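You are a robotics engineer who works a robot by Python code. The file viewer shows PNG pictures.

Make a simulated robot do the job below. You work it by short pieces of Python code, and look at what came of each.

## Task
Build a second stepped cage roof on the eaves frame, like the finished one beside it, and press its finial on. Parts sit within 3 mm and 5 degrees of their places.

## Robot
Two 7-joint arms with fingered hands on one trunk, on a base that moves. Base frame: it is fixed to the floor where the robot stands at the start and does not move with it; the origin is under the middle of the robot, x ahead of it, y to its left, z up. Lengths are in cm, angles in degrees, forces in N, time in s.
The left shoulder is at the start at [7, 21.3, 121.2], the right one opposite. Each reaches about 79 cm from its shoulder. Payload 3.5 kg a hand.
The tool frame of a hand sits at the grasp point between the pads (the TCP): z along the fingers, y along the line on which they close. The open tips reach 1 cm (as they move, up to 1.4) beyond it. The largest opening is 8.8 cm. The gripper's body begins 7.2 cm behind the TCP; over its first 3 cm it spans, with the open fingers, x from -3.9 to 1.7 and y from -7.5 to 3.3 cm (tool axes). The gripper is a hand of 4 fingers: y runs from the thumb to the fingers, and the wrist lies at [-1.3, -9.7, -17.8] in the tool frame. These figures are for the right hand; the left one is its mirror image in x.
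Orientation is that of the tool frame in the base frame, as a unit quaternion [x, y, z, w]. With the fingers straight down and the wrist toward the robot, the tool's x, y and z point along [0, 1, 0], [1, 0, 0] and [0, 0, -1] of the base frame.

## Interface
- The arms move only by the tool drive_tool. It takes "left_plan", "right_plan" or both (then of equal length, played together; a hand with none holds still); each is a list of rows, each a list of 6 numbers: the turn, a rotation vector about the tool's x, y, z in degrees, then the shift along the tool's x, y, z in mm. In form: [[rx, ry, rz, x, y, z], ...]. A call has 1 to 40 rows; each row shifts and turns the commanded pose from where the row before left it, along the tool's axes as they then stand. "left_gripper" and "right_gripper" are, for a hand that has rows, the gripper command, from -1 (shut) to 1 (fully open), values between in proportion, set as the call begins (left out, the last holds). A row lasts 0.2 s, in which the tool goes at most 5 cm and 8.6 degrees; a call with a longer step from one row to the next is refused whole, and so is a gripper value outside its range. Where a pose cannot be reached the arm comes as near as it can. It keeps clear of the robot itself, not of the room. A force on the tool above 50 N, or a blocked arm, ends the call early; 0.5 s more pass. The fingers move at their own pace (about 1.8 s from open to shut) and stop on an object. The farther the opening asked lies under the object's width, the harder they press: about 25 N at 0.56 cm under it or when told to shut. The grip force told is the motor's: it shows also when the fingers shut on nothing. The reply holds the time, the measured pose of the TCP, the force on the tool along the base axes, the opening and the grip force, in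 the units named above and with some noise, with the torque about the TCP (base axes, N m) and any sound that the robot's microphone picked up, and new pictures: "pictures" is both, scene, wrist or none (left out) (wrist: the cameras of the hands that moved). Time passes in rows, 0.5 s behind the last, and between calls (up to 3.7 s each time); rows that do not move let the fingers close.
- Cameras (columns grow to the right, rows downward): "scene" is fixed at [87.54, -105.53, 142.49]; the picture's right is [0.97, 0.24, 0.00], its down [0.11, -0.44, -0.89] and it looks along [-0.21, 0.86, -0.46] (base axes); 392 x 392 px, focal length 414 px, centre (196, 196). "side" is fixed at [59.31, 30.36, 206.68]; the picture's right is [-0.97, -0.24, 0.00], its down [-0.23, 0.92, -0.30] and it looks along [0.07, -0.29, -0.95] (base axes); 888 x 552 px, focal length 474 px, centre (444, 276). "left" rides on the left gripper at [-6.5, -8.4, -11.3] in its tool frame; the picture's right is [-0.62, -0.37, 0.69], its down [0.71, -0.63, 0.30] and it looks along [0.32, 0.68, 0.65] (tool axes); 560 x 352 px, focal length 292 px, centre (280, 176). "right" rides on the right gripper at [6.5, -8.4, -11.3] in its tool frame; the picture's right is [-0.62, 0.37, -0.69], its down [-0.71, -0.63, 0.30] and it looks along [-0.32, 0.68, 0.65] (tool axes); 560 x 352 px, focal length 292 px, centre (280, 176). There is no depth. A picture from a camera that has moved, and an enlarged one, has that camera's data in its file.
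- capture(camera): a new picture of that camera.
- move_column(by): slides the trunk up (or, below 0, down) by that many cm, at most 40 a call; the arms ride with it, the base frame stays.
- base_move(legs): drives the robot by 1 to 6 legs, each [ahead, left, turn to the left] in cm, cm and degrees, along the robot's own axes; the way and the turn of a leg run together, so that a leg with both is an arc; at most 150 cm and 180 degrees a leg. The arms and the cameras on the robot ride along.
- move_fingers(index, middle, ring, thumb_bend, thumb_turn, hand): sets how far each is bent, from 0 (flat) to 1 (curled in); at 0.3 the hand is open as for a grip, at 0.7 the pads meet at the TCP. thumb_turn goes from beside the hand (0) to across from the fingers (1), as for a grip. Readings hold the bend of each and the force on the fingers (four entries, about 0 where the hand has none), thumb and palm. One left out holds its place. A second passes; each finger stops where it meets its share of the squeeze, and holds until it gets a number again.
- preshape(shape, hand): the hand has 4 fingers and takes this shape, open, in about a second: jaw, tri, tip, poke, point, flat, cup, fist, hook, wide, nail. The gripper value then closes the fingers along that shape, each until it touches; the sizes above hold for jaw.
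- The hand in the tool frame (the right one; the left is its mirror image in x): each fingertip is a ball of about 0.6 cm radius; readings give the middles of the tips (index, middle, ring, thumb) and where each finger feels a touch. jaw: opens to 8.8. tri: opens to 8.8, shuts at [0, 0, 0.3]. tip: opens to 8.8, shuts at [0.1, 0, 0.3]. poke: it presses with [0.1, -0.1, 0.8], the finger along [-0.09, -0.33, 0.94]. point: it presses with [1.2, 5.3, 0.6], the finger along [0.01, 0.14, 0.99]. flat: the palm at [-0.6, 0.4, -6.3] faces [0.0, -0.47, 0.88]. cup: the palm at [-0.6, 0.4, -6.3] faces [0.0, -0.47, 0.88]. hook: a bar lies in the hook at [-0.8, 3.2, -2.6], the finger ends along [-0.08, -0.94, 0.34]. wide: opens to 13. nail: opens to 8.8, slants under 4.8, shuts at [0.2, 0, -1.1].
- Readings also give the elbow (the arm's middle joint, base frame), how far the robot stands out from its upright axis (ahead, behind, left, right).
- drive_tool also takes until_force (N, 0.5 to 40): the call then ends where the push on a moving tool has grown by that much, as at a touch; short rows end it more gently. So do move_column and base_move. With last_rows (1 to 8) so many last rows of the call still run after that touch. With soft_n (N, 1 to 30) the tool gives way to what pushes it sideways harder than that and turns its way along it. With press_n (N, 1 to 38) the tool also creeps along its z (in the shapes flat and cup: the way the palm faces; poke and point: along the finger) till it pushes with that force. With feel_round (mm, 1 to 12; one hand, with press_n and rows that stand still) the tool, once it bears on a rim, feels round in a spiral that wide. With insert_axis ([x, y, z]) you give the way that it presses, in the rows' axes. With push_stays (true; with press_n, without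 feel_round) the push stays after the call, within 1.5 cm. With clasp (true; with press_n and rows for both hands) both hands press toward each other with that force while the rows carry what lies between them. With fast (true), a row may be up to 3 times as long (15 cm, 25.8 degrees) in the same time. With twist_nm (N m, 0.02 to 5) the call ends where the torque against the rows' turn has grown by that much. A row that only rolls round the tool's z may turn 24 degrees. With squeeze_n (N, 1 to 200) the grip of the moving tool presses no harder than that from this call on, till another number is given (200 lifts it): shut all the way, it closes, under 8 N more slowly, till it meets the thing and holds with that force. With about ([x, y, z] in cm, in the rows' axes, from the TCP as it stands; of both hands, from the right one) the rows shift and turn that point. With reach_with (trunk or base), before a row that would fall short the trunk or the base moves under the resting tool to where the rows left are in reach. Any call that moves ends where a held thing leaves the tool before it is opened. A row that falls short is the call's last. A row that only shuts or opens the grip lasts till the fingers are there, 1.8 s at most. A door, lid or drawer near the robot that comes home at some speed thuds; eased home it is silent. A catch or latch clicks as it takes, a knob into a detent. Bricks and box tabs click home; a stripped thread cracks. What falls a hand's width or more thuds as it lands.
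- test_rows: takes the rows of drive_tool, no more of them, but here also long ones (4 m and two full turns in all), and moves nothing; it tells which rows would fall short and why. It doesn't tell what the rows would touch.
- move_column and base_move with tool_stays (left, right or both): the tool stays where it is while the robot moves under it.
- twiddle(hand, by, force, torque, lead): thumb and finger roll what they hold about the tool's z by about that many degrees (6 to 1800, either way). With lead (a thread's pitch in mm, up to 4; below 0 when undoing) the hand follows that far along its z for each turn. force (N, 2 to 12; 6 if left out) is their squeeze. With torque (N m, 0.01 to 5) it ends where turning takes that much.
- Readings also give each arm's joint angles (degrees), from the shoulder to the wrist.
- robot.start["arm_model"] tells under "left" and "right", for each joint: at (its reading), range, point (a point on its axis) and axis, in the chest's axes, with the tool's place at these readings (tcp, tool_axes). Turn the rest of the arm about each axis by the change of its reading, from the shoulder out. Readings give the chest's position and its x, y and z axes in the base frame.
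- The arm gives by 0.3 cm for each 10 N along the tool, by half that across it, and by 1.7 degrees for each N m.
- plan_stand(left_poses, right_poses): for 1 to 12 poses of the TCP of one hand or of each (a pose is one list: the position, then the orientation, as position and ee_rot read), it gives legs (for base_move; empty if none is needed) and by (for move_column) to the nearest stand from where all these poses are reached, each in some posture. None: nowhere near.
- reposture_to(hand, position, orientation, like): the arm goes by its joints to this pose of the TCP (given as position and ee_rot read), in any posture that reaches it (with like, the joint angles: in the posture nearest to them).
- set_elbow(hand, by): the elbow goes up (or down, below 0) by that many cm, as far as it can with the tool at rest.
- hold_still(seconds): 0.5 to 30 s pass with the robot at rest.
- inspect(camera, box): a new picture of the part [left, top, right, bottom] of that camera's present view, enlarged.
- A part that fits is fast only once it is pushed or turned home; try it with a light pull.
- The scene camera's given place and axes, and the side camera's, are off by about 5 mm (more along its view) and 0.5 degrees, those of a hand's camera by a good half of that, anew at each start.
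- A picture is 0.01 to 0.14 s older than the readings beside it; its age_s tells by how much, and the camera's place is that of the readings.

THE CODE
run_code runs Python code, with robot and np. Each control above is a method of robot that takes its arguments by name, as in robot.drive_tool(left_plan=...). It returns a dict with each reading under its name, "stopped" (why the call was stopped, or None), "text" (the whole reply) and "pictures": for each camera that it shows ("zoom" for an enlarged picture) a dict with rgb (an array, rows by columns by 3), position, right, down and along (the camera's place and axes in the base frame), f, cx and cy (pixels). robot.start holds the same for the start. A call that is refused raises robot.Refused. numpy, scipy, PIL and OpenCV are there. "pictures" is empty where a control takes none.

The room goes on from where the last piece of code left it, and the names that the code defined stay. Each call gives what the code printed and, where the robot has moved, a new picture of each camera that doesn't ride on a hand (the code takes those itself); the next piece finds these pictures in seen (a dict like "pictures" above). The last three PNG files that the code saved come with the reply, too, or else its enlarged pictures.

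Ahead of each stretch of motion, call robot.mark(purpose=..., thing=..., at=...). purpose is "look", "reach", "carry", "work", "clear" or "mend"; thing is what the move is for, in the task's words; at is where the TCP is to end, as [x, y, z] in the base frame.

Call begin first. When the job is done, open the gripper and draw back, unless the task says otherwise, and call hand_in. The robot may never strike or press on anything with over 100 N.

Request:
begin()

```text
The code runs in /workdir/runs/start0.
clock: 0.0
left_position: [50.6, 24.69, 122.19]
left_ee_rot: [0.707, 0.707, 0.0, 0.0]
left_wrist_force: [0.9, 0.3, 0.0]
left_ft_torque: [-0.01, 0.0, 0.0]
left_finger_gap: 8.77
left_grasp_force: 0.0
left_shape: jaw
left_bend: [0.3, 0.3, 0.3, 0.3, 0.97]
left_finger forces: [0.0, 0.0, 0.1, 0.0, 0.0, 0.0]
left_fingertips: [[-0.56, 4.82, 0.18], [0.95, 4.96, 0.33], [2.31, 5.05, -0.09], [0.03, -4.98, 0.12]]
left_joint angles: [160.3, 39.0, 42.9, 105.3, 59.9, -18.1, -29.5]
left_elbow: [16.86, 38.14, 143.23]
right_position: [53.38, -17.56, 116.24]
right_ee_rot: [0.707, 0.708, -0.001, 0.0]
right_wrist_force: [0.1, -0.4, 0.6]
right_ft_torque: [-0.01, 0.02, -0.02]
right_finger_gap: 8.77
right_grasp_force: 0.0
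right_shape: jaw
right_bend: [0.3, 0.3, 0.3, 0.3, 0.97]
right_finger forces: [0.1, 0.0, 0.0, 0.0, 0.0, 0.0]
right_fingertips: [[0.5, 5.01, 0.17], [-0.92, 5.03, 0.25], [-2.31, 5.01, -0.03], [-0.02, -4.9, 0.16]]
right_joint angles: [163.8, 2.9, 8.6, 109.6, 9.0, -17.3, 0.1]
right_elbow: [17.76, -22.34, 148.7]
trunk travel left (down, up): [-77.5, 6.5]
robot x, y, heading: [-0.23, 0.2, -0.1]
stands out: [59.8, 26.5, 46.2, 27.3]
chest position: [0.33, 0.1, 121.19]
chest axes: [[1.0, 0.0, -0.0027], [0.0, 1.0, -0.0006], [0.0027, 0.0006, 1.0]]
at 0 s; pictures: scene, side
```

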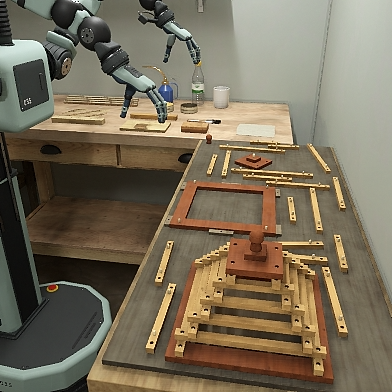

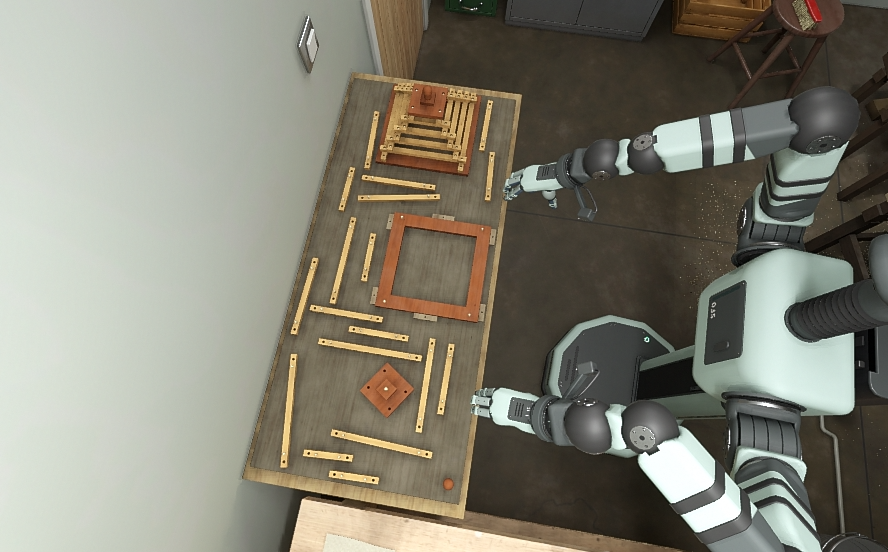

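```python
import numpy as np, cv2, json
from PIL import Image
print(robot.start.keys())
for k,v in robot.start['pictures'].items():
    print(k,{a:(b if a!='rgb' else b.shape) for a,b in v.items()})
print(json.dumps(robot.start['arm_model']))
r=robot.inspect(camera='side',box=[360,70,500,190]); print(r['text']); z=r['pictures']['zoom']; print({a:(b if a!='rgb' else b.shape) for a,b in z.items()})
r=robot.inspect(camera='scene',box=[150,215,345,392])
r=robot.inspect(camera='side',box=[360,200,510,335])
```

```text
dict_keys(['stopped', 'text', 'clock', 'left_position', 'left_ee_rot', 'left_wrist_force', 'left_ft_torque', 'left_finger_gap', 'left_grasp_force', 'left_shape', 'left_bend', 'left_finger forces', 'left_fingertips', 'left_joint angles', 'left_elbow', 'right_position', 'right_ee_rot', 'right_wrist_force', 'right_ft_torque', 'right_finger_gap', 'right_grasp_force', 'right_shape', 'right_bend', 'right_finger forces', 'right_fingertips', 'right_joint angles', 'right_elbow', 'trunk travel left (down, up)', 'robot x, y, heading', 'stands out', 'chest position', 'chest axes', 'pictures', 'arm_model'])
scene {'position': array([  87.54, -105.53,  142.49]), 'right': array([0.9706, 0.2409, 0.    ]), 'down': array([ 0.1101, -0.4437, -0.8894]), 'along': array([-0.2142,  0.8632, -0.4571]), 'f': 414.4, 'cx': 196.0, 'cy': 196.0, 'age_s': 0.023, 'rgb': (392, 392, 3)}
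right {'position': array([ 44.91, -11.06, 127.62]), 'right': array([ 0.3693, -0.6194,  0.6928]), 'down': array([-0.6305, -0.7147, -0.3028]), 'along': array([ 0.6827, -0.325 , -0.6544]), 'f': 292.1, 'cx': 280.0, 'cy': 176.0, 'age_s': 0.015, 'rgb': (352, 560, 3)}
left {'position': array([ 42.18,  18.11, 133.58]), 'right': array([-0.3701, -0.6197, -0.6921]), 'down': array([-0.6291,  0.7154, -0.3041]), 'along': array([ 0.6836,  0.3228, -0.6546]), 'f': 292.1, 'cx': 280.0, 'cy': 176.0, 'age_s': 0.039, 'rgb': (352, 560, 3)}
side {'position': array([ 59.31,  30.36, 206.68]), 'right': array([-0.9699, -0.2435,  0.    ]), 'down': array([-0.2319,  0.924 , -0.3041]), 'along': array([ 0.074 , -0.2949, -0.9527]), 'f': 473.7, 'cx': 444.0, 'cy': 276.0, 'age_s': 0.046, 'rgb': (552, 888, 3)}
{"left": {"at": [160.31, 39.02, 42.93, 105.26, 59.91, -18.11, -29.53], "range": [[-66.0, 170.0], [-23.0, 147.0], [-147.0, 147.0], [2.0, 144.0], [-84.0, 84.0], [-115.0, 115.0], [-172.0, 172.0]], "point": [[6.68, 14.47, 0.04], [6.68, 21.22, 0.05], [8.98, 26.79, 6.53], [16.75, 38.25, 22.12], [34.42, 24.62, 23.41], [40.13, 25.73, 19.13], [43.46, 25.73, 14.75]], "axis": [[0.0, -1.0, -0.0006], [-0.9424, -0.0002, 0.3344], [-0.2598, -0.6292, -0.7326], [0.4877, 0.5693, -0.6619], [0.4701, 0.4677, 0.7486], [0.392, -0.8705, 0.2977], [-0.6055, -0.0006, 0.7958]], "slides": [false, false, false, false, false, false, false], "tcp": [49.9, 24.48, 1.39], "tool_axes": [[0.0002, 1.0, 0.0009], [1.0, -0.0002, 0.0047], [0.0047, 0.0009, -1.0]]}, "right": {"at": [163.81, 2.89, 8.61, 109.59, 9.03, -17.34, 0.15], "range": [[-66.0, 170.0], [-23.0, 147.0], [-147.0, 147.0], [2.0, 144.0], [-84.0, 84.0], [-115.0, 115.0], [-172.0, 172.0]], "point": [[6.68, -14.61, 0.03], [6.68, -21.36, 0.02], [9.12, -21.81, 8.52], [17.57, -22.43, 27.58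], [37.08, -18.92, 17.25], [42.98, -18.92, 13.06], [46.3, -18.91, 8.68]], "axis": [[0.0, -1.0, -0.0006], [0.9611, 0.0002, -0.2763], [0.276, -0.0509, 0.9598], [-0.1301, 0.9874, 0.0898], [-0.5793, -0.0022, -0.8151], [0.0022, -1.0, 0.0011], [0.6054, 0.0004, -0.7959]], "slides": [false, false, false, false, false, false, false], "tcp": [52.74, -17.65, -4.68], "tool_axes": [[-0.0002, 1.0, 0.0004], [1.0, 0.0002, 0.0045], [0.0045, 0.0004, -1.0]]}}
4.60 times; it has an f, cx and cy of its own
{'position': array([ 59.31,  30.36, 206.68]), 'right': array([-0.9699, -0.2435,  0.    ]), 'down': array([-0.2319,  0.924 , -0.3041]), 'along': array([ 0.074 , -0.2949, -0.9527]), 'f': 2178.8, 'cx': 508.4, 'cy': 947.6, 'age_s': 0.046, 'rgb': (552, 888, 3)}
at 0 s; pictures: 002_zoom.png, 003_zoom.png, 004_zoom.png
```

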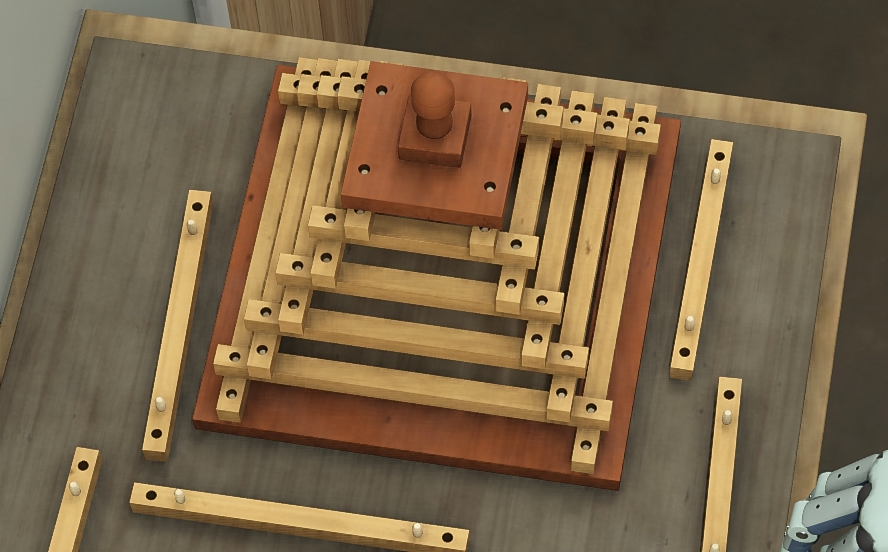

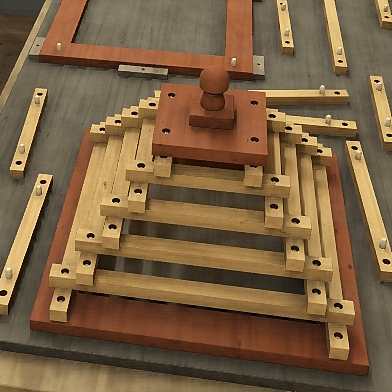

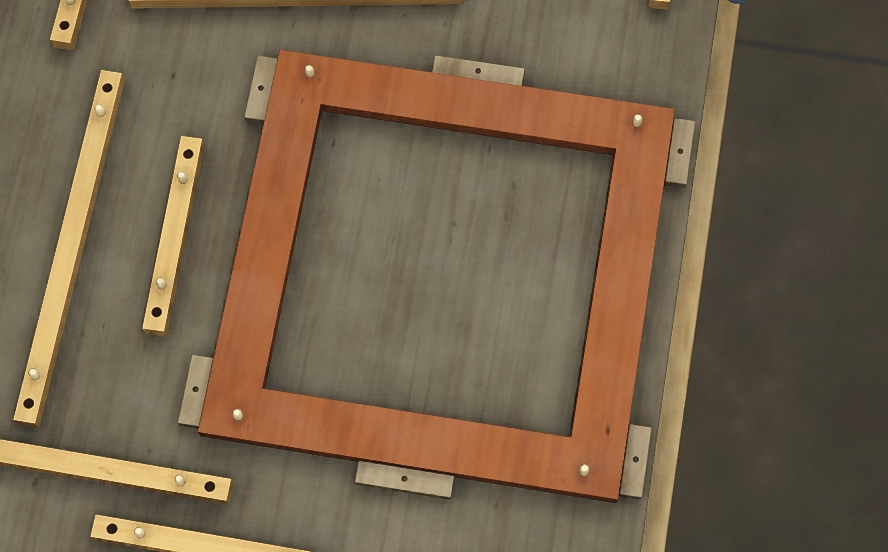

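```python
Z={}
def zoom(cam,box,name=None):
    r=robot.inspect(camera=cam,box=box); z=r['pictures']['zoom']
    if name: Z[name]=z
    return z
z=zoom('side',[280,300,480,425],'a')
z=zoom('side',[260,400,470,530],'b')
z=zoom('side',[280,150,480,310],'c')
```

```text
at 0 s; pictures: 005_zoom.png, 006_zoom.png, 007_zoom.png
```

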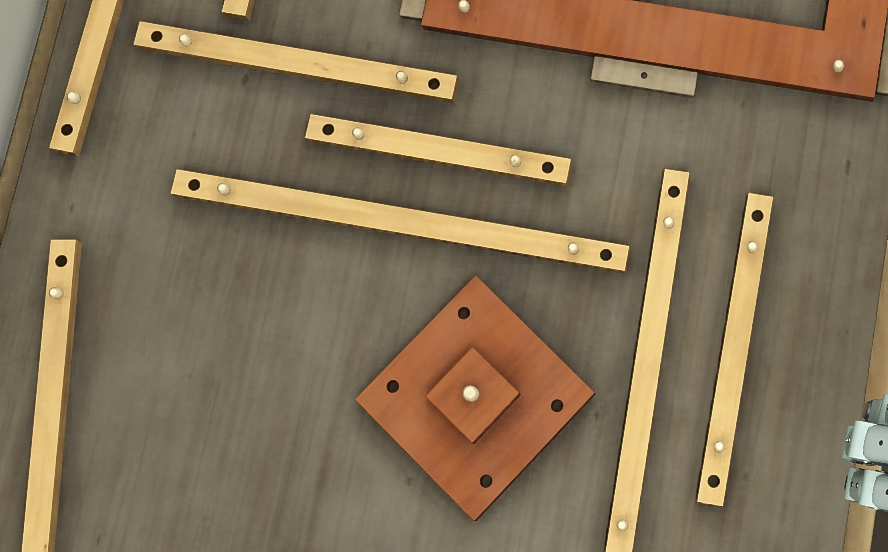

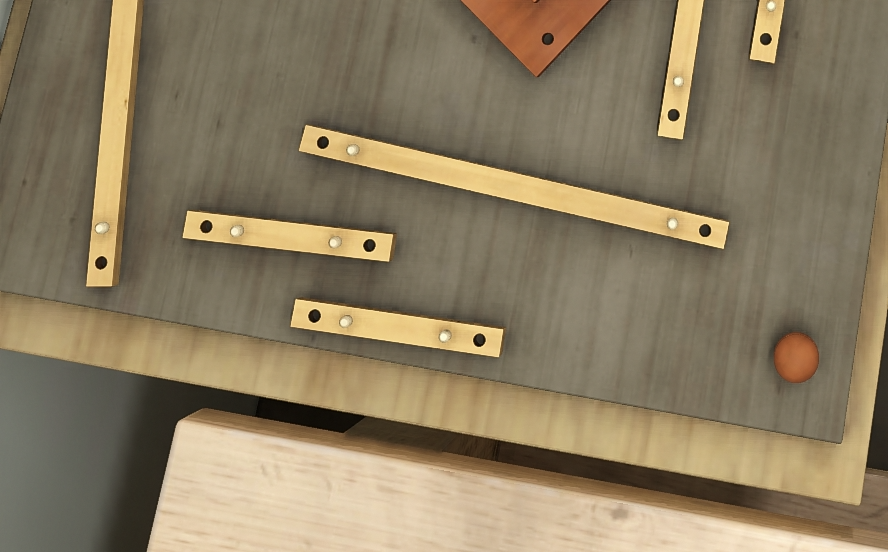

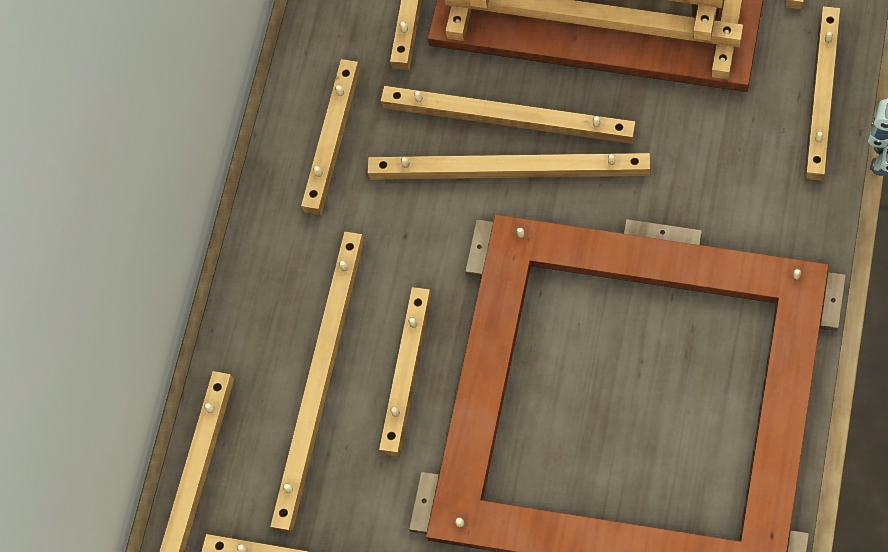

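```python
z=zoom('scene',[195,125,290,200],'d')
z=zoom('scene',[220,215,290,285],'e')
z=zoom('scene',[155,300,230,375],'f')
```

```text
at 0 s; pictures: 008_zoom.png, 009_zoom.png, 010_zoom.png
```

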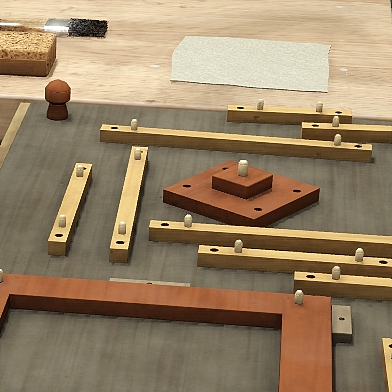

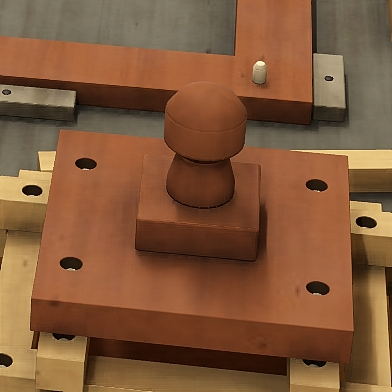

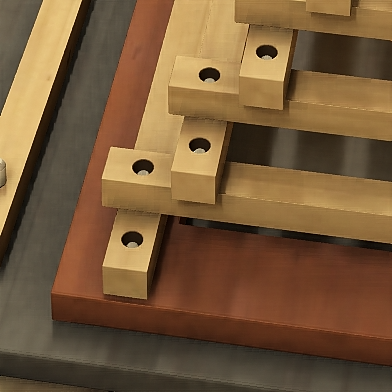

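```python
import time, os
def camof(p): return {k:(np.array(p[k],float) if k in('position','right','down','along') else p[k]) for k in ('position','right','down','along','f','cx','cy')}
def proj(c,P):
    d=np.asarray(P,float)-c['position']
    w=d@c['along']
    return np.stack([c['cx']+c['f']*(d@c['right'])/w, c['cy']+c['f']*(d@c['down'])/w],-1)
def ray(c,uv):
    uv=np.asarray(uv,float)
    d=c['along']+((uv[...,0:1]-c['cx'])/c['f'])*c['right']+((uv[...,1:2]-c['cy'])/c['f'])*c['down']
    return d/np.linalg.norm(d,axis=-1,keepdims=True)
def onz(c,uv,z):
    d=ray(c,uv); t=(z-c['position'][2])/d[...,2:3]
    return c['position']+t*d
def tri(cs,uvs):
    A=np.zeros((3,3));b=np.zeros(3)
    for c,uv in zip(cs,uvs):
        d=ray(c,uv);M=np.eye(3)-np.outer(d,d);A+=M;b+=M@c['position']
    P=np.linalg.solve(A,b)
    return P,[np.linalg.norm(np.cross(P-c['position'],ray(c,uv))) for c,uv in zip(cs,uvs)]
def mosaic(cam,box,S=6):
    base=robot.start['pictures'][cam]; H,W=base['rgb'].shape[:2]
    tw,th=W/S,H/S
    x0,y0,x1,y1=box
    out=np.zeros((int((y1-y0)*S),int((x1-x0)*S),3),np.uint8)
    f0=base['f']; last=None
    xs=np.arange(x0,x1,int(tw)-2); ys=np.arange(y0,y1,int(th)-2)
    for yy in ys:
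        for xx in xs:
            xa=min(xx,W-tw); ya=min(yy,H-th)
            z=robot.inspect(camera=cam,box=[float(xa),float(ya),float(xa+tw),float(ya+th)])['pictures']['zoom']
            s=z['f']/f0
            # mosaic pixel (continuous) = S*(u-x0)
            k=S/s
            M=np.array([[k,0,(base['cx']-x0)*S-k*z['cx']+0.5*k-0.5],[0,k,(base['cy']-y0)*S-k*z['cy']+0.5*k-0.5]])
            w=cv2.warpAffine(z['rgb'],M,out.shape[1::-1],flags=cv2.INTER_LINEAR)
            m=cv2.warpAffine(np.full((H,W),255,np.uint8),M,out.shape[1::-1])>254
            out[m]=w[m]; last=z
    c=camof(last); c['f']=f0*S; c['cx']=(base['cx']-x0)*S; c['cy']=(base['cy']-y0)*S
    return out,c
t=time.time()
MS,CS=mosaic('side',[240,66,530,520]); print(time.time()-t, MS.shape, CS)
MC,CC=mosaic('scene',[100,128,392,392]); print(time.time()-t, MC.shape, CC)
Image.fromarray(MS).save('ms.png'); Image.fromarray(MC).save('mc.png')
print(os.getcwd())
```

```text
12.334272623062134 (2724, 1740, 3) {'position': array([ 59.31,  30.36, 206.68]), 'right': array([-0.9699, -0.2435,  0.    ]), 'down': array([-0.2319,  0.924 , -0.3041]), 'along': array([ 0.074 , -0.2949, -0.9527]), 'f': 2842.2, 'cx': 1224.0, 'cy': 1260.0}
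27.71554183959961 (1584, 1752, 3) {'position': array([  87.54, -105.53,  142.49]), 'right': array([0.9706, 0.2409, 0.    ]), 'down': array([ 0.1101, -0.4437, -0.8894]), 'along': array([-0.2142,  0.8632, -0.4571]), 'f': 2486.3999999999996, 'cx': 576.0, 'cy': 408.0}
/workdir/runs/start0
at 0 s; pictures: mc.png
```

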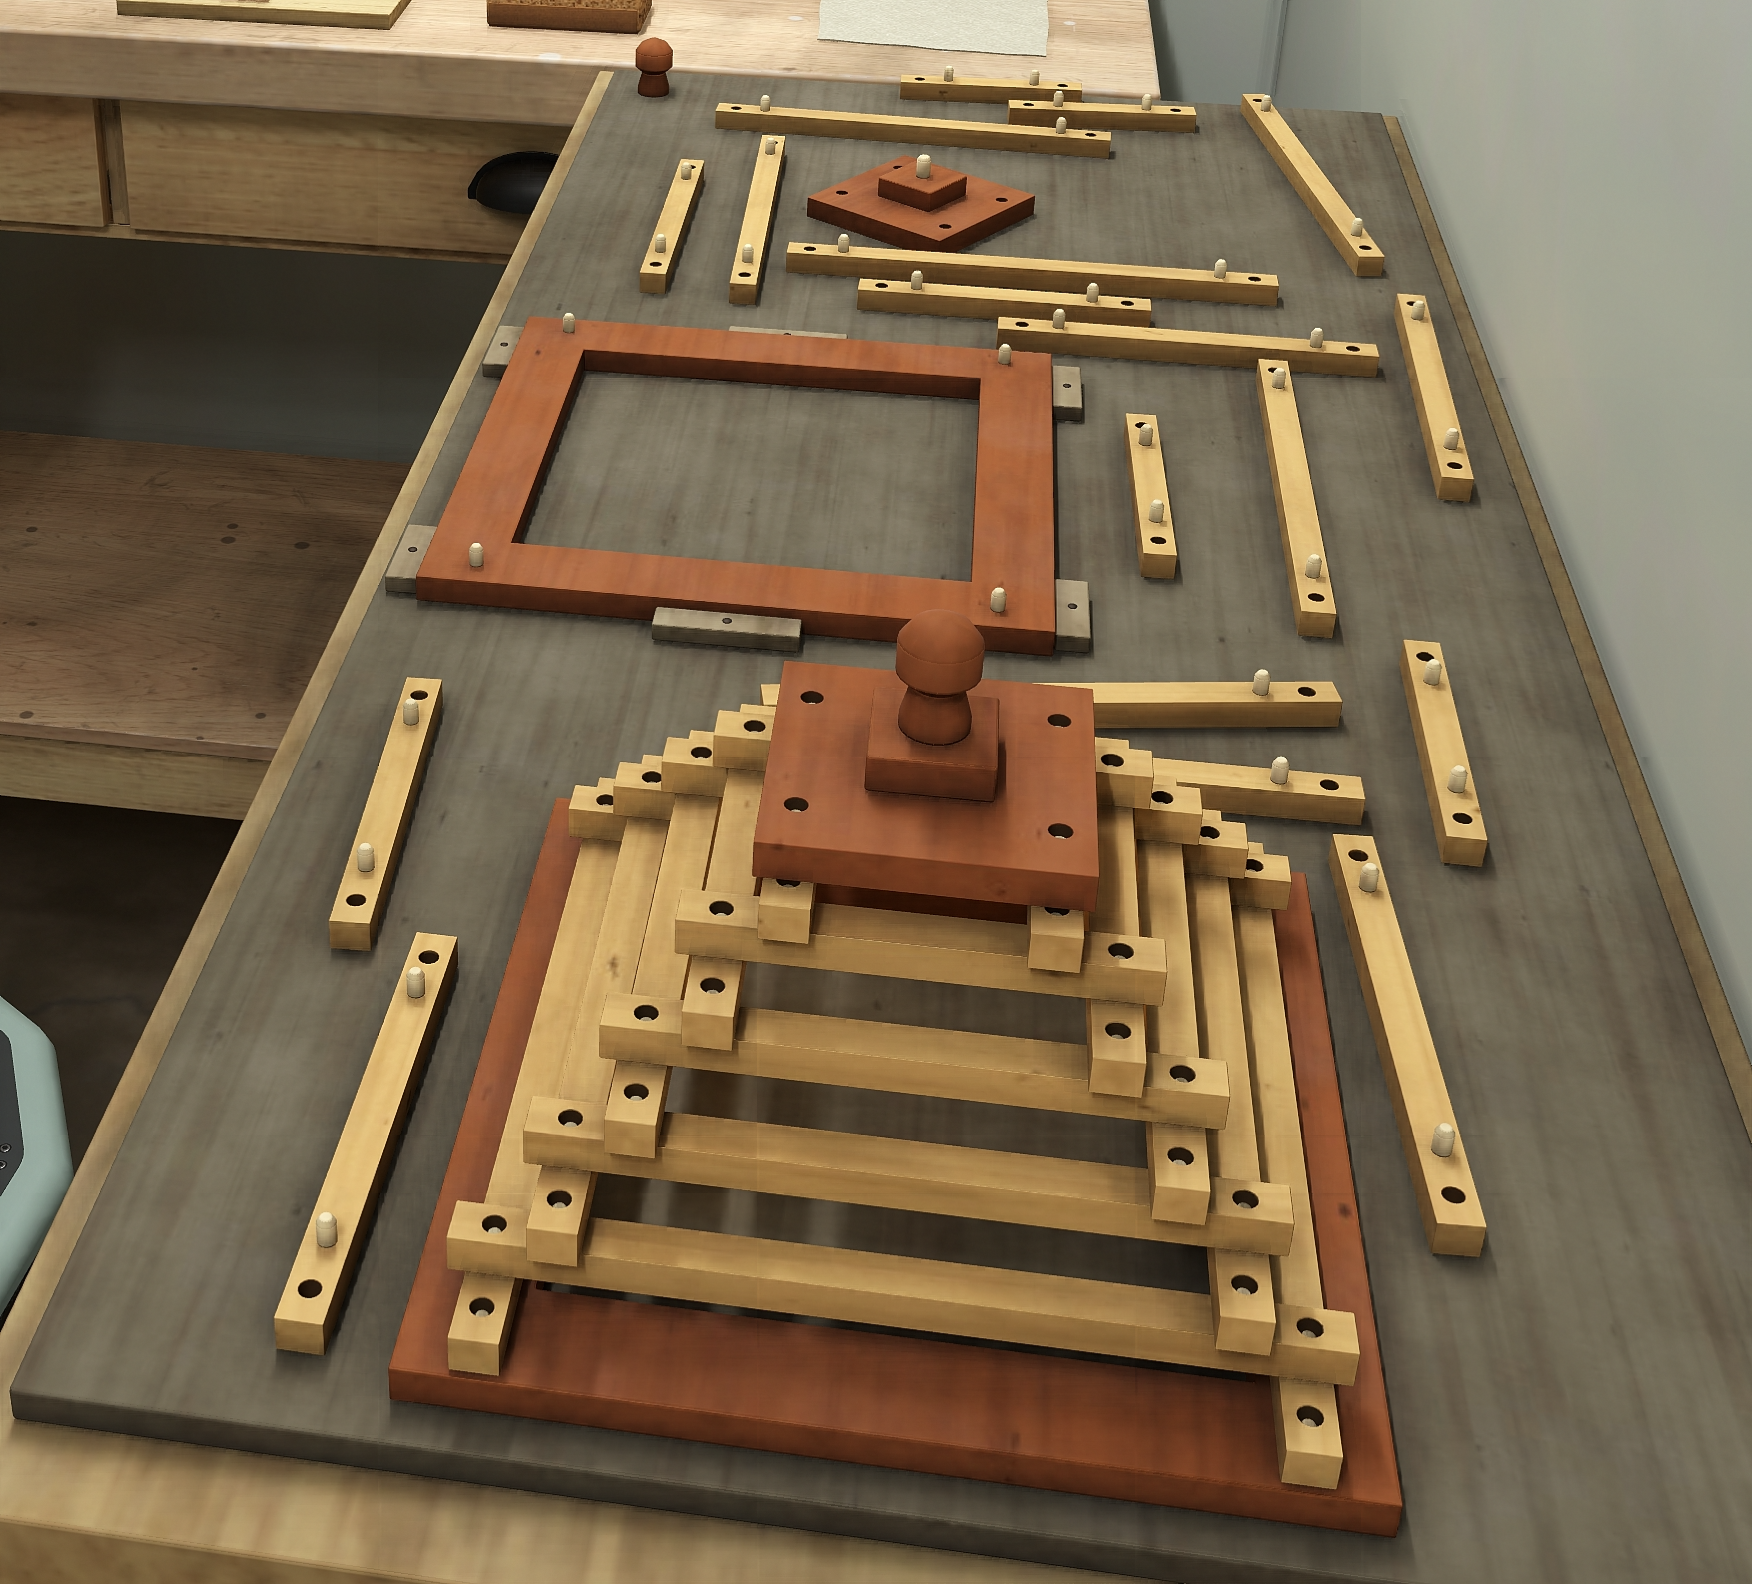

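```python
from scipy import ndimage as ndi
def holes(img,amin,amax,thr=0.5):
    g=img[...,0].astype(np.float32)
    g=cv2.GaussianBlur(g,(0,0),0.7)
    bg=cv2.morphologyEx(g,cv2.MORPH_CLOSE,cv2.getStructuringElement(cv2.MORPH_ELLIPSE,(33,33)))
    m=(g<thr*bg)&(bg>120)
    lab,n=ndi.label(m); out=[]
    for i,sl in enumerate(ndi.find_objects(lab)):
        mm=(lab[sl]==i+1); a=mm.sum()
        if a<amin or a>amax: continue
        h,w=mm.shape
        if h>36 or w>36 or w<8: continue
        hull=cv2.convexHull(np.argwhere(mm)[:,::-1].astype(np.int32))
        hm=np.zeros(mm.shape,np.uint8); cv2.fillConvexPoly(hm,hull,1)
        ys,xs=np.nonzero(hm)
        out.append((xs.mean()+sl[1].start+0.5,ys.mean()+sl[0].start+0.5,a,w,h))
    return np.array(out)
HS=holes(MS,80,400); HC=holes(MC,25,600)
v=MS.copy()
for i,h in enumerate(HS):
    cv2.putText(v,str(i),(int(h[0])+10,int(h[1])-8),0,0.9,(0,255,255),2)
Image.fromarray(v).resize((1160,1816)).save('v.png')
print(len(HS),len(HC))
for i,h in enumerate(HS): print(i,np.round(h,1))
```

```text
86 82
0 [1029.5  139.    98.    13.    10. ]
1 [1058.6  141.1  101.    15.    10. ]
2 [1273.8  155.8   92.    15.     9. ]
3 [1026.6  169.1  105.     8.    26. ]
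4 [952.6 168.9 115.   18.   28. ]
5 [1220.5  163.2  105.    15.    10. ]
6 [1317.4  164.2   87.    14.     8. ]
7 [1267.5  171.5   98.    15.    10. ]
8 [1360.   172.2   82.    14.     8. ]
9 [1312.   179.8   95.    14.     9. ]
10 [1400.2  179.8   81.    14.     9. ]
11 [1355.   187.1   94.    14.    10. ]
12 [1396.2  194.6   85.    14.     9. ]
13 [1499.4  227.9  108.    13.    10. ]
14 [1036.2  243.9   99.    15.    11. ]
15 [1200.2  266.5  102.    15.    10. ]
16 [818.4 293.6 114.   13.   11. ]
17 [992.1 308.  108.   14.   11. ]
18 [1234.5  341.6  101.    15.    10. ]
19 [986.4 359.3  98.   15.   10. ]
20 [949.3 370.2 102.   15.   11. ]
21 [1227.7  393.3  101.    15.    10. ]
22 [1267.9  415.2   96.    14.    10. ]
23 [943.9 420.4  94.   14.   11. ]
24 [907.8 430.3 102.   14.   11. ]
25 [1240.5  453.2  288.    16.    28. ]
26 [1261.   465.3   97.    14.    10. ]
27 [902.7 479.5  91.   14.   11. ]
28 [1454.   483.5  125.    14.    11. ]
29 [1300.5  486.1   94.    15.    10. ]
30 [867.1 488.7 100.   14.   11. ]
31 [1293.6  535.6   94.    15.    11. ]
32 [862.7 536.9  88.   14.   10. ]
33 [1511.9  538.9  126.    14.    12. ]
34 [1332.1  555.5   97.    14.    11. ]
35 [765.3 589.7 128.   14.   12. ]
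36 [1325.   603.8   87.    14.     9. ]
37 [669.5 631.5 133.   13.   13. ]
38 [1634.6  637.8   90.    18.    17. ]
39 [758.2 670.2 134.   14.   12. ]
40 [1622.2  714.5  123.    16.    13. ]
41 [1144.9  725.2  137.    14.    12. ]
42 [1156.8  762.   291.    26.    18. ]
43 [1654.5  767.8  171.    17.    18. ]
44 [1597.2  765.5  155.    17.    13. ]
45 [1488.8  781.6  139.    14.    13. ]
46 [1171.7  784.7  139.    15.    13. ]
47 [1628.1  787.9  209.    28.    13. ]
48 [734.1 790.7 139.   14.   13. ]
49 [1598.1  803.1  196.    30.    14. ]
50 [612.9 841.3 144.   14.   13. ]
51 [676.1 933.1 144.   14.   13. ]
52 [ 794.9 1030.1  155.    14.    14. ]
53 [ 445.8 1177.5  155.    14.    13. ]
54 [ 748.4 1262.3  170.    15.    15. ]
55 [ 560.5 1396.   175.    15.    14. ]
56 [ 550.1 1439.6  390.    28.    32. ]
57 [ 449.7 1453.4  173.    15.    15. ]
58 [ 826.5 1518.2  180.    15.    15. ]
59 [ 682.8 1580.1  186.    16.    16. ]
60 [ 327.7 1580.5  188.    16.    15. ]
61 [ 980.9 1631.7  192.    16.    16. ]
62 [ 500.7 1655.3  191.    16.    16. ]
63 [1152.5 1664.4  186.    16.    15. ]
64 [1266.  1697.3  195.    16.    16. ]
65 [1060.  1750.3  196.    16.    16. ]
66 [1094.6 1754.1   90.    12.    17. ]
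67 [ 320. 1759.  198.   16.   16.]
68 [ 867.  1829.4  207.    16.    17. ]
69 [ 770.5 1929.2  213.    17.    17. ]
70 [1457.4 1933.1  186.    19.    20. ]
71 [1530.7 1946.4  252.    29.    26. ]
72 [ 993.7 1955.4  217.    17.    17. ]
73 [1459.7 1982.2  163.    34.    12. ]
74 [1405.4 2045.7   89.    13.    11. ]
75 [ 897.3 2057.7  222.    17.    17. ]
76 [1206.5 2058.1  219.    17.    17. ]
77 [1504.8 2097.3  338.    20.    36. ]
78 [1075.7 2165.7  225.    17.    17. ]
79 [ 578.2 2205.   234.    17.    18. ]
80 [ 412.7 2324.2  237.    17.    18. ]
81 [1120.6 2329.9  242.    17.    18. ]
82 [ 644.3 2351.1  240.    17.    18. ]
83 [ 263.6 2375.4  243.    17.    19. ]
84 [ 566.5 2451.   246.    17.    18. ]
85 [ 800.1 2485.2  255.    18.    19. ]
at 0 s; pictures: v.png
```

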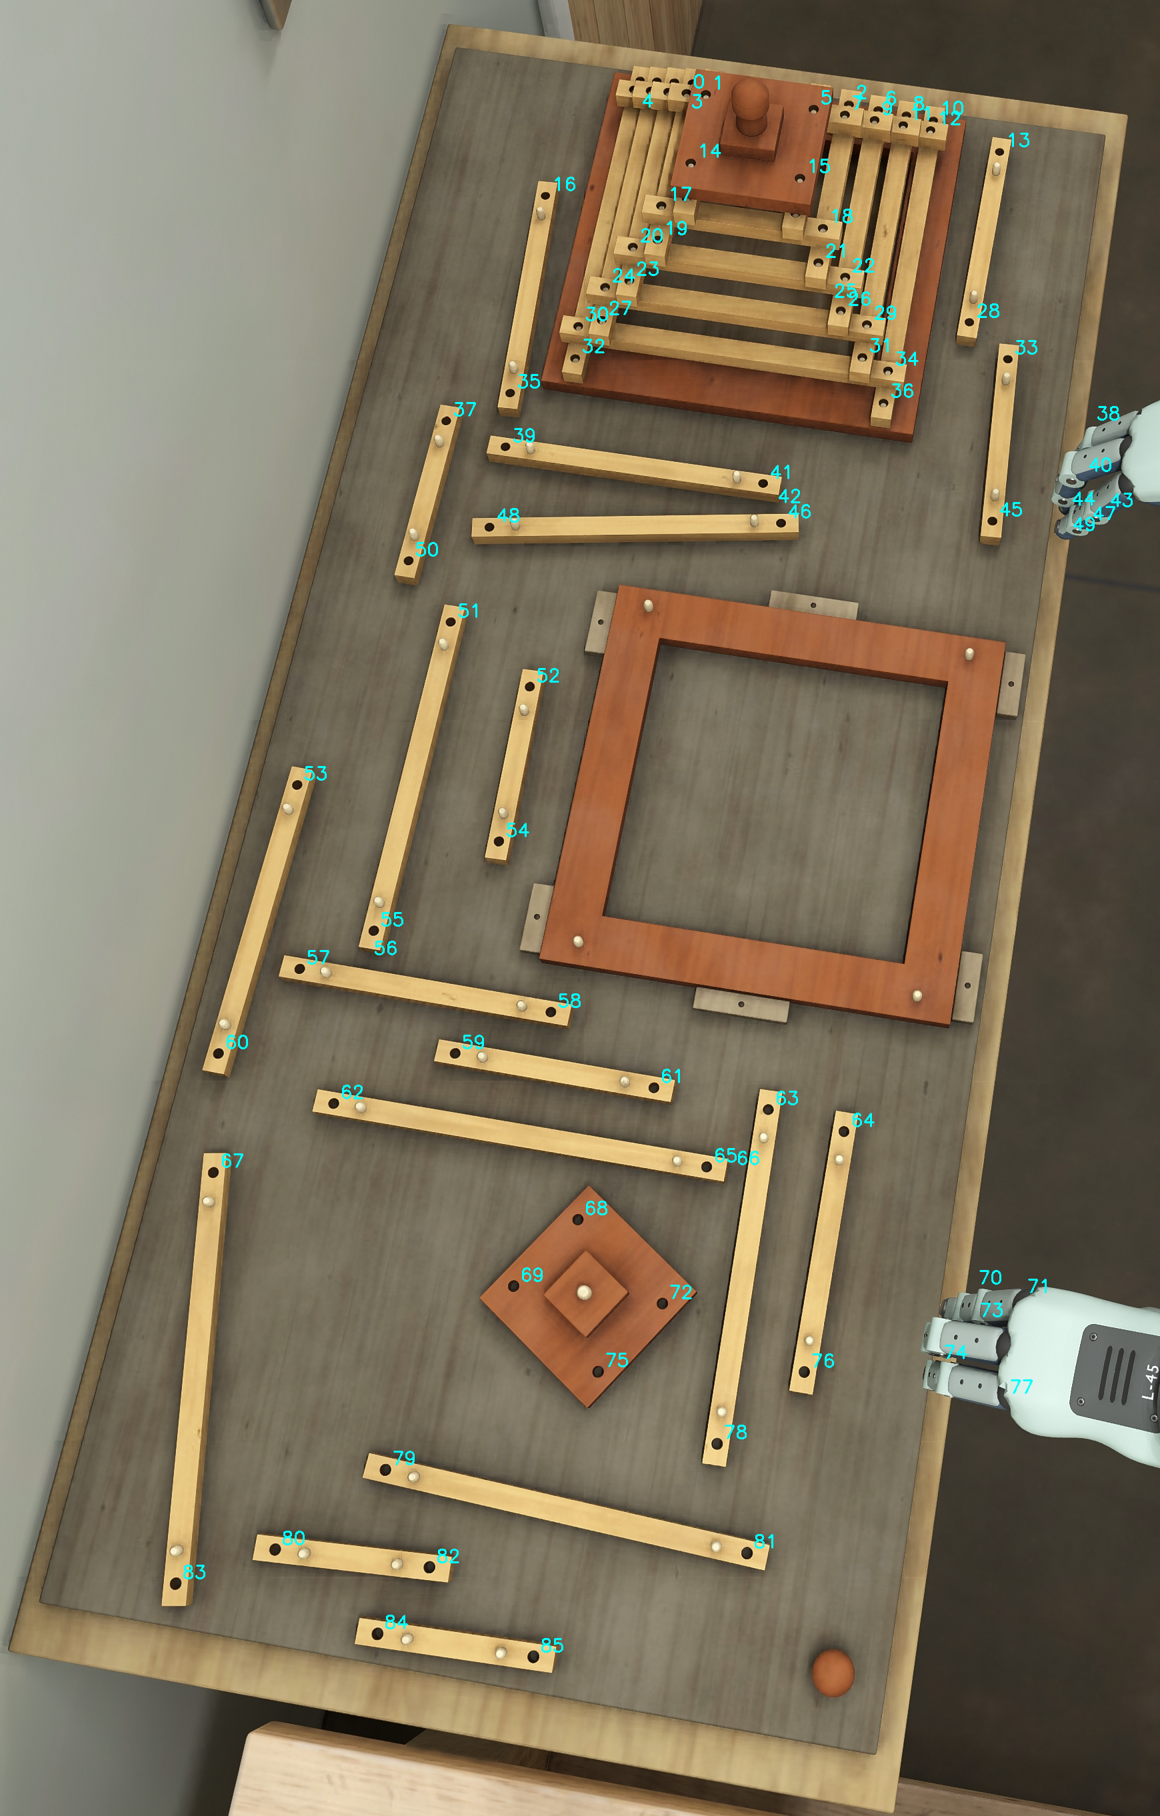

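```python
for i,uv in [(13,(310,1289)),(45,(419,695)),(16,(1453,1195)),(54,(1140,426)),(52,(1158,540)),(65,(810,248)),(85,(919,78)),(5,(796,804))]:
    P,e=tri([CS,CC],[HS[i,:2],np.array(uv,float)]); print(i,P.round(2),np.round(e,2))
for i,h in enumerate(HC): print(i,np.round(h,1),end='; ')
```

```text
13 [ 68.45 -59.76  90.48] [0.3 0.3]
45 [ 62.55 -30.8   89.96] [0.32 0.32]
16 [ 99.15 -48.37  90.24] [0.08 0.08]
54 [88.34 -0.82 89.43] [0.02 0.02]
52 [ 89.5  -11.62  89.63] [0.02 0.02]
65 [70.03 16.2  89.23] [0.21 0.21]
85 [72.37 45.58 88.83] [0.16 0.16]
5 [ 80.   -50.97 102.33] [0.12 0.12]
0 [644.9  71.3  37.   14.    7. ]; 1 [662.   71.8  27.   14.    6. ]; 2 [773.9 124.6 479.   35.   21. ]; 3 [567.8 129.8  35.    9.    7. ]; 4 [841.9 192.8  30.   10.    4. ]; 5 [1001.8  199.9   34.    11.     4. ]; 6 [1029.5  204.1   74.    13.    12. ]; 7 [811.  204.9  63.   10.   14. ]; 8 [945.3 226.1  33.   11.    4. ]; 9 [1365.7  247.9   36.    11.     4. ]; 10 [810.1 248.9  38.   12.    4. ]; 11 [655.7 264.1  38.   11.    4. ]; 12 [744.9 274.9  40.   12.    4. ]; 13 [1254.7  279.    41.    12.     4. ]; 14 [881.7 285.5  46.   12.    5. ]; 15 [1127.2  303.4   46.    12.     5. ]; 16 [1022.1  324.5   49.    12.     5. ]; 17 [1353.1  348.6   48.    12.     5. ]; 18 [493.8 372.5 349.   25.   21. ]; 19 [1272.2  369.9   26.     8.     5. ]; 20 [977.1 382.5  43.    8.   12. ]; 21 [1140.   424.8   36.    10.     6. ]; 22 [1455.   465.6   70.    15.     7. ]; 23 [518.1 537.8 105.   13.   16. ]; 24 [1158.5  540.5   86.    15.     7. ]; 25 [412.9 549.7  29.    8.    5. ]; 26 [1316.1  597.2   97.    16.     8. ]; 27 [1072.7  606.4   36.     9.     5. ]; 28 [727.4 620.6  31.    9.    5. ]; 29 [903.1 623.8  26.    9.    9. ]; 30 [790.7 646.9 225.   19.   21. ]; 31 [1424.9  656.6  109.    17.     9.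 ]; 32 [1306.7  691.6  120.    17.     9. ]; 33 [419.2 695.4 121.   17.    9. ]; 34 [812.  697.3 206.   22.   12. ]; 35 [1059.5  720.8  217.    23.    12. ]; 36 [754.6 726.3 187.   21.   12. ]; 37 [1101.9  732.4  104.    15.     9. ]; 38 [701.7 752.7 180.   21.   11. ]; 39 [1112.2  760.1  206.    22.    12. ]; 40 [652.  777.4 166.   19.   11. ]; 41 [1099.5  775.1   25.     8.     5. ]; 42 [1329.6  785.   144.    19.    10. ]; 43 [1210.6  800.3  265.    17.    20. ]; 44 [1162.2  797.4  200.    22.    13. ]; 45 [1105.4  807.4  427.    20.    33. ]; 46 [605.4 800.1 143.   16.   10. ]; 47 [796.3 804.5 245.   24.   13. ]; 48 [1462.7  818.4  159.    19.    11. ]; 49 [1224.   818.2   29.     8.     7. ]; 50 [1060.8  830.8  258.    25.    14. ]; 51 [1209.2  832.4  180.    19.    13. ]; 52 [1186.5  851.1   83.    11.    19. ]; 53 [1358.5  855.5  162.    19.    11. ]; 54 [1254.   865.4  159.    17.    12. ]; 55 [1232.6  883.    82.    12.    15. ]; 56 [758.2 887.9  93.    8.   17. ]; 57 [356.2 900.1 183.   20.   12. ]; 58 [721.4 908.3 256.   24.   14. ]; 59 [813.8 923.4 142.    8.   25. ]; 60 [1121.   950.8  281.    25.    16. ]; 61 [428.9 957.3 206.   20.   13. ]; 62 [1054.1  972.9   29.    10.     4. ]; 63 [712.8 985.3 261.   25.   14. ]; 64 [419.3 994.5  27.   14.    9. ]; 65 [ 646.2 1012.6  270.    24.    15. ]; 66 [1118.2 1030.6  287.    26.    16. ]; 67 [1182.6 1073.4  289.    25.    17. ]; 68 [ 636.2 1091.8  273.    24.    15. ]; 69 [ 570.4 1117.9  279.    25.    15. ]; 70 [1180.9 1156.   302.    26.    18. ]; 71 [1453.7 1195.1  287.    23.    16. ]; 72 [1245.5 1198.9  310.    26.    18. ]; 73 [ 559.4 1198.7  280.    25.    15. ]; 74 [ 494.3 1223.6  285.    25.    16. ]; 75 [1244.8 1284.2  320.    27.    19. ]; 76 [ 518.9 1281.2   33.    13.     8. ]; 77 [ 310. 1289.  340.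   24.   18.]; 78 [ 481.9 1306.4  293.    25.    16. ]; 79 [1310.2 1327.3  336.    26.    19. ]; 80 [ 502.1 1366.1   74.     8.    18. ]; 81 [1310.4 1415.8  345.    27.    20. ];
at 0 s; pictures: none, as the robot has not moved
```

```python
a=robot.capture(camera='left'); b=robot.capture(camera='right')
print(a.keys())
im=np.hstack([a['pictures']['left']['rgb'],b['pictures']['right']['rgb']])
Image.fromarray(im).resize((1680,528),Image.LANCZOS).save('v.png')
print(camof(a['pictures']['left']),camof(b['pictures']['right']))
```

```text
dict_keys(['stopped', 'text', 'taken', 'pictures'])
{'position': array([ 42.18,  18.11, 133.58]), 'right': array([-0.3701, -0.6197, -0.6921]), 'down': array([-0.6291,  0.7154, -0.3041]), 'along': array([ 0.6836,  0.3228, -0.6546]), 'f': 292.1, 'cx': 280.0, 'cy': 176.0} {'position': array([ 44.91, -11.06, 127.62]), 'right': array([ 0.3693, -0.6194,  0.6928]), 'down': array([-0.6305, -0.7147, -0.3028]), 'along': array([ 0.6827, -0.325 , -0.6544]), 'f': 292.1, 'cx': 280.0, 'cy': 176.0}
at 0 s; pictures: v.png
```

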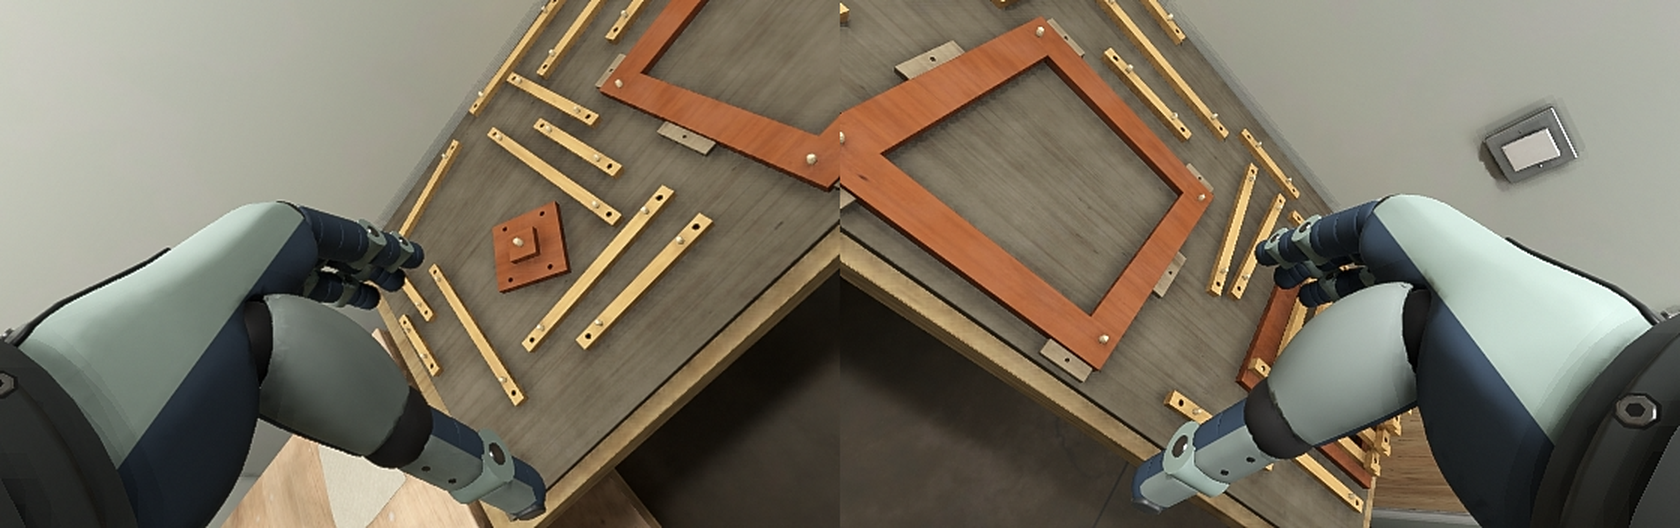

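```python
from scipy.spatial.transform import Rotation as Rot
from scipy.optimize import least_squares
ML,CL=mosaic('left',[240,0,560,300]); MR,CR=mosaic('right',[0,0,380,352])
pairs={'A':(16,35),'B':(13,28),'C':(33,45),'D':(39,41),'E':(48,46),'F':(37,50),'G':(51,55),'H':(52,54),'I':(53,60),'J':(57,58),'K':(59,61),'L':(62,65),'M':(63,78),'N':(64,76),'O':(67,83),'P':(79,81),'Q':(80,82),'R':(84,85)}
for k,(i,j) in pairs.items():
    a,b=onz(CS,HS[i,:2],89.5),onz(CS,HS[j,:2],89.5)
    print(k,a[:2].round(1),b[:2].round(1),np.linalg.norm(a-b).round(2))
def draw(img,c,pts,name,sc=0.6):
    v=img.copy()
    for k,P in pts.items():
        u=proj(c,P)
        if np.all(np.abs(u)<5000):
            cv2.circle(v,(int(u[0]),int(u[1])),5,(0,255,255),-1); cv2.putText(v,str(k),(int(u[0])+10,int(u[1])-8),0,1.2,(0,255,255),2)
    Image.fromarray(v).resize((int(v.shape[1]*sc),int(v.shape[0]*sc))).save(name)
pts={i:onz(CS,HS[i,:2],89.5) for p in pairs.values() for i in p}
draw(ML,CL,pts,'v1.png',0.5); draw(MR,CR,pts,'v2.png',0.5)
```

```text
A [ 99.5 -48.9] [ 97.2 -32.6] 16.41
B [ 68.2 -60.6] [ 67.2 -46.1] 14.61
C [ 63.9 -43.8] [ 62.3 -31.1] 12.76
D [ 96.3 -28.5] [ 78.2 -30.1] 18.17
E [ 95.6 -22.3] [ 76.3 -27.5] 19.99
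F [100.9 -29.4] [100.2 -18.5] 10.94
G [ 96.  -14.9] [94.4  6.9] 21.81
H [ 89.5 -11.7] [88.3 -0.8] 10.93
I [102.3  -1.3] [101.3  16.8] 18.17
J [98.1 10.4] [81.9  9.2] 16.32
K [86.9 13.2] [74.3 12.3] 12.7
L [93.3 18.1] [69.8 16.2] 23.57
M [67.  11.9] [65.  31.7] 19.98
N [62.1 12. ] [61.  26.5] 14.54
O [99.1 23.9] [93.3 46.8] 23.56
P [83.5 37.9] [61.7 37.1] 21.76
Q [88.3 43.6] [79.3 42.4] 9.07
R [81.1 46.5] [72.1 45.5] 9.05
at 0 s; pictures: v1.png, v2.png
```

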